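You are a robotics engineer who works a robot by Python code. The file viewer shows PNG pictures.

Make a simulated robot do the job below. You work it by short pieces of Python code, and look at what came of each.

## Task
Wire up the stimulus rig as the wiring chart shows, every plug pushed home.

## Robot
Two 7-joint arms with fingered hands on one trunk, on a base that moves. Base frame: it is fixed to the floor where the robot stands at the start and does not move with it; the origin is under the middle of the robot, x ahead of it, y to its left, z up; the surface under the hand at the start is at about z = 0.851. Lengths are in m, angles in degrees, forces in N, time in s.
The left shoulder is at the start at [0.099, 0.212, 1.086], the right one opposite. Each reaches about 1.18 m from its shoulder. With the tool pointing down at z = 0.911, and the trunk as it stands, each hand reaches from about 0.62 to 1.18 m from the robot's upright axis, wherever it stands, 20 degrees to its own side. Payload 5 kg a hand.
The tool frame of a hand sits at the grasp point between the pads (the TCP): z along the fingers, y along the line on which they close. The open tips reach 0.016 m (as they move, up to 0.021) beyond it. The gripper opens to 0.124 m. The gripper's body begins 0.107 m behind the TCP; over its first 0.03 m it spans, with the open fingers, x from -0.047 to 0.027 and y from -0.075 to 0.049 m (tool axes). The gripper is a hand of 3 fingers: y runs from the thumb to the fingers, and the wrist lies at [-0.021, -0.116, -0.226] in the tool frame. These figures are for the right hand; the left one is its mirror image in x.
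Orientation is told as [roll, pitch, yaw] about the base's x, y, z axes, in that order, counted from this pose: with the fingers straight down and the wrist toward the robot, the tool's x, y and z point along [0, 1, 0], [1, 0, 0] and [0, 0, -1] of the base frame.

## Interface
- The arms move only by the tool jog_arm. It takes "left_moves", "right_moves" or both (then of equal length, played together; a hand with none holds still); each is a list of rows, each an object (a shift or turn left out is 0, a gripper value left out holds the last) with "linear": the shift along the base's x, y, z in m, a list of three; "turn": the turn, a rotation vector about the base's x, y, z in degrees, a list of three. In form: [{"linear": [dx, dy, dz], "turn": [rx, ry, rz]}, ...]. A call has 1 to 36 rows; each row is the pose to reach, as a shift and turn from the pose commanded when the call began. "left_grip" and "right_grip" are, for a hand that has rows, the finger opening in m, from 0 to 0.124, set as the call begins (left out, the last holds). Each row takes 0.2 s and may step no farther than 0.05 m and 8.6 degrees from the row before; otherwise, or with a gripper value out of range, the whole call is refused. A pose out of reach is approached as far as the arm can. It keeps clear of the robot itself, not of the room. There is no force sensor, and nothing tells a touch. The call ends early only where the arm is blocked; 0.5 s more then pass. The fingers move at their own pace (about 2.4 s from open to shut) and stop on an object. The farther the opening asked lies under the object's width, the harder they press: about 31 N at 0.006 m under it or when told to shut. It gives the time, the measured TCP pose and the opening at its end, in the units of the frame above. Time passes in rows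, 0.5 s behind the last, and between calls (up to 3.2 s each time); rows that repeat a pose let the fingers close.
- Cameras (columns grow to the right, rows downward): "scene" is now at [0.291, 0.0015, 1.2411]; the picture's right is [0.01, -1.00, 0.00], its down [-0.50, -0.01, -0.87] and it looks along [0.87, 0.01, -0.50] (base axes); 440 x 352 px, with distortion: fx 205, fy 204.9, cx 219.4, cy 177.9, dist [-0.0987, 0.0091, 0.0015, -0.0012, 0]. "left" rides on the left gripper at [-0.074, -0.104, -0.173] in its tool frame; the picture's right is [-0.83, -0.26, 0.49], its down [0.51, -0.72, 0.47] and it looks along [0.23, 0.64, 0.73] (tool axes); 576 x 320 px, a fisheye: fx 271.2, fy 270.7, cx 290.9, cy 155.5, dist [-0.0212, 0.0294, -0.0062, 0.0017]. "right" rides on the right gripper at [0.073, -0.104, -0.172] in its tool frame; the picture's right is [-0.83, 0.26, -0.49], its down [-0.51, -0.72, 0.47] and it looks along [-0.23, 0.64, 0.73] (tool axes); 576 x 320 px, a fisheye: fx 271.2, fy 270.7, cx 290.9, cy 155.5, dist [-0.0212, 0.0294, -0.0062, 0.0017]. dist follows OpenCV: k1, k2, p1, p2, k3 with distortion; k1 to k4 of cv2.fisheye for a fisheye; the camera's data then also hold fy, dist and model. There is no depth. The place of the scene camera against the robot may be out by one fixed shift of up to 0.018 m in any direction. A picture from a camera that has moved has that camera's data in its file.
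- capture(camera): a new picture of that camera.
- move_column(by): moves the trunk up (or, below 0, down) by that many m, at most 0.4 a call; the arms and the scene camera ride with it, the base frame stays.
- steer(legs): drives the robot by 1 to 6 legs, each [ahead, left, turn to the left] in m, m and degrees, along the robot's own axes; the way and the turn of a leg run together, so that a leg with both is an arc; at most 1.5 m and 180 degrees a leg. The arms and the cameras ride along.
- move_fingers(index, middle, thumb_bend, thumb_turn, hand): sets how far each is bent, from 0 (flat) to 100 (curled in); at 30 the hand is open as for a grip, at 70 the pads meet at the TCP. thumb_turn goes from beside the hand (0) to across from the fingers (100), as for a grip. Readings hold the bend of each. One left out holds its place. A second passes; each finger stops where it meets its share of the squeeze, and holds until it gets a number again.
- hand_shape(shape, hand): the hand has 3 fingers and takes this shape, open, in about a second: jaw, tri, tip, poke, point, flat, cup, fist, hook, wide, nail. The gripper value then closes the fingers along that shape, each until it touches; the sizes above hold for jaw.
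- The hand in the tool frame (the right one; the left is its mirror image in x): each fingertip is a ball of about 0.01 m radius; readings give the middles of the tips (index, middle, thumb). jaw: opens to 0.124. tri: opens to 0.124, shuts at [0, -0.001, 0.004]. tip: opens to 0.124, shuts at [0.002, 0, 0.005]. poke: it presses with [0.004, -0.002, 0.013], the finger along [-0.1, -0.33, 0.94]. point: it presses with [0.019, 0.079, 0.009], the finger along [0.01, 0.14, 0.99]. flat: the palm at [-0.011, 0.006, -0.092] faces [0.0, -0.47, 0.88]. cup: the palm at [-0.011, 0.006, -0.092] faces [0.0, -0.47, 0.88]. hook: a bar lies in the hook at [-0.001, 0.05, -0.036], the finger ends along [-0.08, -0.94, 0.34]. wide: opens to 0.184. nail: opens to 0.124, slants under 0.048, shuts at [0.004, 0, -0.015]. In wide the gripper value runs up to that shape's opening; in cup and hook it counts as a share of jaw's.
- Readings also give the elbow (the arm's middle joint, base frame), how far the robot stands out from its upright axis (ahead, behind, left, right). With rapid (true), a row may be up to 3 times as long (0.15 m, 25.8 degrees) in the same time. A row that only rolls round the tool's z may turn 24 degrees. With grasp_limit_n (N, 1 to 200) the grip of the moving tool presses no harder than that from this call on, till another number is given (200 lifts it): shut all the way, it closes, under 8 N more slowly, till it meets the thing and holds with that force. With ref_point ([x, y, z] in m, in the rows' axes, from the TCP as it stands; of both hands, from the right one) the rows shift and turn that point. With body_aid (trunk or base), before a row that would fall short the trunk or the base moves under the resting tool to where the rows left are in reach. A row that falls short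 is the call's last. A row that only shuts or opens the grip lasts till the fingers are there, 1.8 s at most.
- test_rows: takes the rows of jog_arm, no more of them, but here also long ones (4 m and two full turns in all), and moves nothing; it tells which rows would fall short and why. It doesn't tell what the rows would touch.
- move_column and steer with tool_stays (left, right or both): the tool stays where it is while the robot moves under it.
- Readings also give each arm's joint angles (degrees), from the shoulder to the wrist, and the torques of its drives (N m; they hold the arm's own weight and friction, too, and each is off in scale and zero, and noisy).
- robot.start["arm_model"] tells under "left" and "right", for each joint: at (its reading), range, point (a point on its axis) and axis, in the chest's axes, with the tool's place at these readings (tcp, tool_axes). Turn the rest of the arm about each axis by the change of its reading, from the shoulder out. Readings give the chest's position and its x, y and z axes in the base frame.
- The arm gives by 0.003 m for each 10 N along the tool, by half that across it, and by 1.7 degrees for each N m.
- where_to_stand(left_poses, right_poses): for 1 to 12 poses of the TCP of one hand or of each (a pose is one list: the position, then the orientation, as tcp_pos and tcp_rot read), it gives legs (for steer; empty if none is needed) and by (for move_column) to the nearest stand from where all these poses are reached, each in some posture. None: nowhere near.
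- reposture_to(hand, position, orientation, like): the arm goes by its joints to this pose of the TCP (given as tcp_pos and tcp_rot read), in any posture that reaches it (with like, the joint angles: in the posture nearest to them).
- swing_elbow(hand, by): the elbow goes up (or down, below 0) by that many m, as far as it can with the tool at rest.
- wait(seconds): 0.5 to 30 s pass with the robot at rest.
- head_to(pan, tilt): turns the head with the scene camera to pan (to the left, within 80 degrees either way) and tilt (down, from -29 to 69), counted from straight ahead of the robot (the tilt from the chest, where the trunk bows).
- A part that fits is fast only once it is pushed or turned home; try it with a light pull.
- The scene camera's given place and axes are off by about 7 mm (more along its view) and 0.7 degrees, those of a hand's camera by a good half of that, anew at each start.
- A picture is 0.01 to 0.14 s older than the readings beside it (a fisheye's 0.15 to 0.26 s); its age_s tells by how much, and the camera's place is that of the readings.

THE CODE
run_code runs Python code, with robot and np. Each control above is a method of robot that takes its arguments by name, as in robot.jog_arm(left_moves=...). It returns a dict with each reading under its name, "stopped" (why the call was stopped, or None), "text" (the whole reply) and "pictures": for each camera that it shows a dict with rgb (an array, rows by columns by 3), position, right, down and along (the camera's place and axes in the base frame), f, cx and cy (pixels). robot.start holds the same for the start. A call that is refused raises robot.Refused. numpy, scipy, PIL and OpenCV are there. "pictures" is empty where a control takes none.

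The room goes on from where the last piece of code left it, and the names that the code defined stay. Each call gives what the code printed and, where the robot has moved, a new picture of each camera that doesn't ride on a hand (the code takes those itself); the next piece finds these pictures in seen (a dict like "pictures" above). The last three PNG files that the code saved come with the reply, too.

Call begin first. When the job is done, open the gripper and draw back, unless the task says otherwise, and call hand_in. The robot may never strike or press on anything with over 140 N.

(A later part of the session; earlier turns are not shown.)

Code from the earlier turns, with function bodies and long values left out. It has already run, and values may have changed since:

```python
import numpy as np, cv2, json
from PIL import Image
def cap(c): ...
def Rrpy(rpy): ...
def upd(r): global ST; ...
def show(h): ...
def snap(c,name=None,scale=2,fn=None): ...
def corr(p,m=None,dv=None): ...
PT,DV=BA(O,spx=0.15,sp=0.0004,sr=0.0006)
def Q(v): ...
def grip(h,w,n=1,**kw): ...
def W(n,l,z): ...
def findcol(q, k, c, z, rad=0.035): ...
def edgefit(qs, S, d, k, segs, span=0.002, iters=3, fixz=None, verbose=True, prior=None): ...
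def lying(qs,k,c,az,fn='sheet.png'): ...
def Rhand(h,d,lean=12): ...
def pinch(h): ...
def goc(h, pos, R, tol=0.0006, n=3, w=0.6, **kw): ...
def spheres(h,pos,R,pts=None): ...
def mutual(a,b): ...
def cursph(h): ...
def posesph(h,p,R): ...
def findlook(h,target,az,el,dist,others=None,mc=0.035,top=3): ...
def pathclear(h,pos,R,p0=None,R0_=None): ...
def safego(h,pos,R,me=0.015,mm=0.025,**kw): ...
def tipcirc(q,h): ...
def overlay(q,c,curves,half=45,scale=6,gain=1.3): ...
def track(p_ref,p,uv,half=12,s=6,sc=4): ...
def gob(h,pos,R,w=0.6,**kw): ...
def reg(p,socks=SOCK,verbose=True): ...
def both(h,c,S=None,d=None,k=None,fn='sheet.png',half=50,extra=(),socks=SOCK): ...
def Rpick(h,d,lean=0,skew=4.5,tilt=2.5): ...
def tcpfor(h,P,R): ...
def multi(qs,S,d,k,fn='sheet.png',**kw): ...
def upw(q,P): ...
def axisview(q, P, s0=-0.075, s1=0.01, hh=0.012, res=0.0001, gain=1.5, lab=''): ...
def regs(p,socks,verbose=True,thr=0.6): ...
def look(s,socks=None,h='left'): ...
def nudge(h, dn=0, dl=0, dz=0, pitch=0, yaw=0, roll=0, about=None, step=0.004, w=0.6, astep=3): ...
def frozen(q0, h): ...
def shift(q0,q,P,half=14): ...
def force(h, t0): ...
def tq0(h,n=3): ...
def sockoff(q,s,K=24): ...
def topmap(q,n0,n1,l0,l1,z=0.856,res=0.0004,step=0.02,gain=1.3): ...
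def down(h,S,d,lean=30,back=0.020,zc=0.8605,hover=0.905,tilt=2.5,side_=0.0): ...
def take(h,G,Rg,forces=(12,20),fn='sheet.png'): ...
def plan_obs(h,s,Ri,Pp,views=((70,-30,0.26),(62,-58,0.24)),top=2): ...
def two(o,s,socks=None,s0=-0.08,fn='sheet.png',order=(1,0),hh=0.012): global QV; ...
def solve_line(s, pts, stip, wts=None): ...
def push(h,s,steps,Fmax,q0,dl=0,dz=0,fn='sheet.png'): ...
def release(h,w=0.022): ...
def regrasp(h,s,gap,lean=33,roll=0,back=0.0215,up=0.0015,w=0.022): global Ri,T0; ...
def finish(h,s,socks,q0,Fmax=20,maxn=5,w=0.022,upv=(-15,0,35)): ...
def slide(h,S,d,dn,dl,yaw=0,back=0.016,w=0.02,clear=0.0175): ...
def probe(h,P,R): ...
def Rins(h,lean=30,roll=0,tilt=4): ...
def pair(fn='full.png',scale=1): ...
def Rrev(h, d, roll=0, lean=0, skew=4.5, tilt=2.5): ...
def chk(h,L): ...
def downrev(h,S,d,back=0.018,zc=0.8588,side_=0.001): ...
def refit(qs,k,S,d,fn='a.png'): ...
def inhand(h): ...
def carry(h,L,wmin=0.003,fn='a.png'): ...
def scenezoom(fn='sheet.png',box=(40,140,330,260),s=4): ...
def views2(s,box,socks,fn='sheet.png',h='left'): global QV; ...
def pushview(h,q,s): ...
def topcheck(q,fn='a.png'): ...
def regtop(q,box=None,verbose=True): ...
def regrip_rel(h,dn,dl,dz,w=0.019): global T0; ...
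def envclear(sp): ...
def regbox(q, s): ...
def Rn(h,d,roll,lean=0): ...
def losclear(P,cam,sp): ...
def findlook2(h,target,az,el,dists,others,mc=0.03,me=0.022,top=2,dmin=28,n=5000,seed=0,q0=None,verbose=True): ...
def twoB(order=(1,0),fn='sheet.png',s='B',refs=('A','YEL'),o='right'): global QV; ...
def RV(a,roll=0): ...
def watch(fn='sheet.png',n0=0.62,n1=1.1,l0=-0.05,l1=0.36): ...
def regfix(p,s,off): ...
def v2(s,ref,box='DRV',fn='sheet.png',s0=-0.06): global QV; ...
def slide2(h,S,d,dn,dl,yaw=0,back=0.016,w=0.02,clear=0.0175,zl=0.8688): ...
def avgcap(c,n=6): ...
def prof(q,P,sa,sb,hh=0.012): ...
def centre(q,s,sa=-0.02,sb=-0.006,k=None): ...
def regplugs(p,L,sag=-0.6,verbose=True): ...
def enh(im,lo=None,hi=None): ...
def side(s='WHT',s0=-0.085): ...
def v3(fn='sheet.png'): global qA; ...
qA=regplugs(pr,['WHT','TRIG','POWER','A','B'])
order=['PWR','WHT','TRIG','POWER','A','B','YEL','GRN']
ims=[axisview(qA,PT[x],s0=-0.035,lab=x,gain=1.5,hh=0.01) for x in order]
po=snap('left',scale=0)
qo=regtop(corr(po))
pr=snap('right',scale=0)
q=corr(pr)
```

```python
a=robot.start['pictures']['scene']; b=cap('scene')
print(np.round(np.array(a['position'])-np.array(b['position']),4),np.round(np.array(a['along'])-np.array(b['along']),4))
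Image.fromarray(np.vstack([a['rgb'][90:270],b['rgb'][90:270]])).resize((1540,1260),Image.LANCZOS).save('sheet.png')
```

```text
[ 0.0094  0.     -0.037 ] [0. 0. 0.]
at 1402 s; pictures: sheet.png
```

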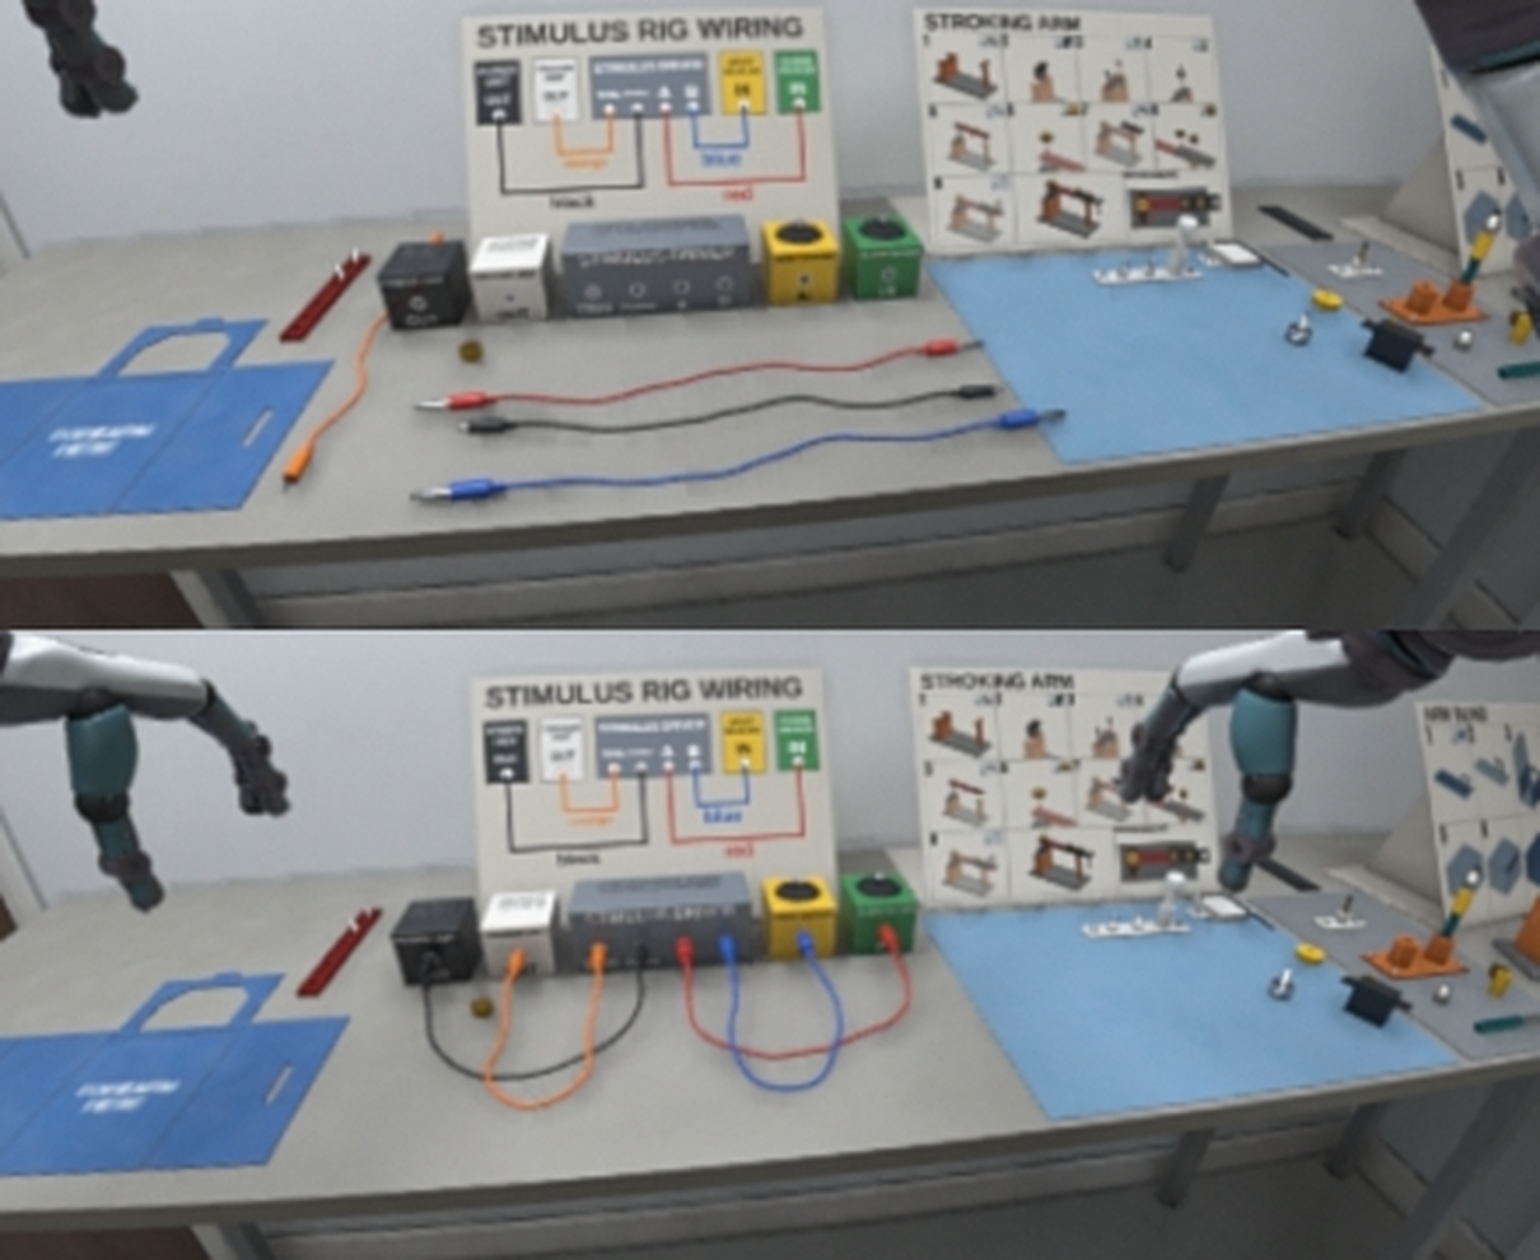

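Request:
hand_in()

```text
Handed in.
```

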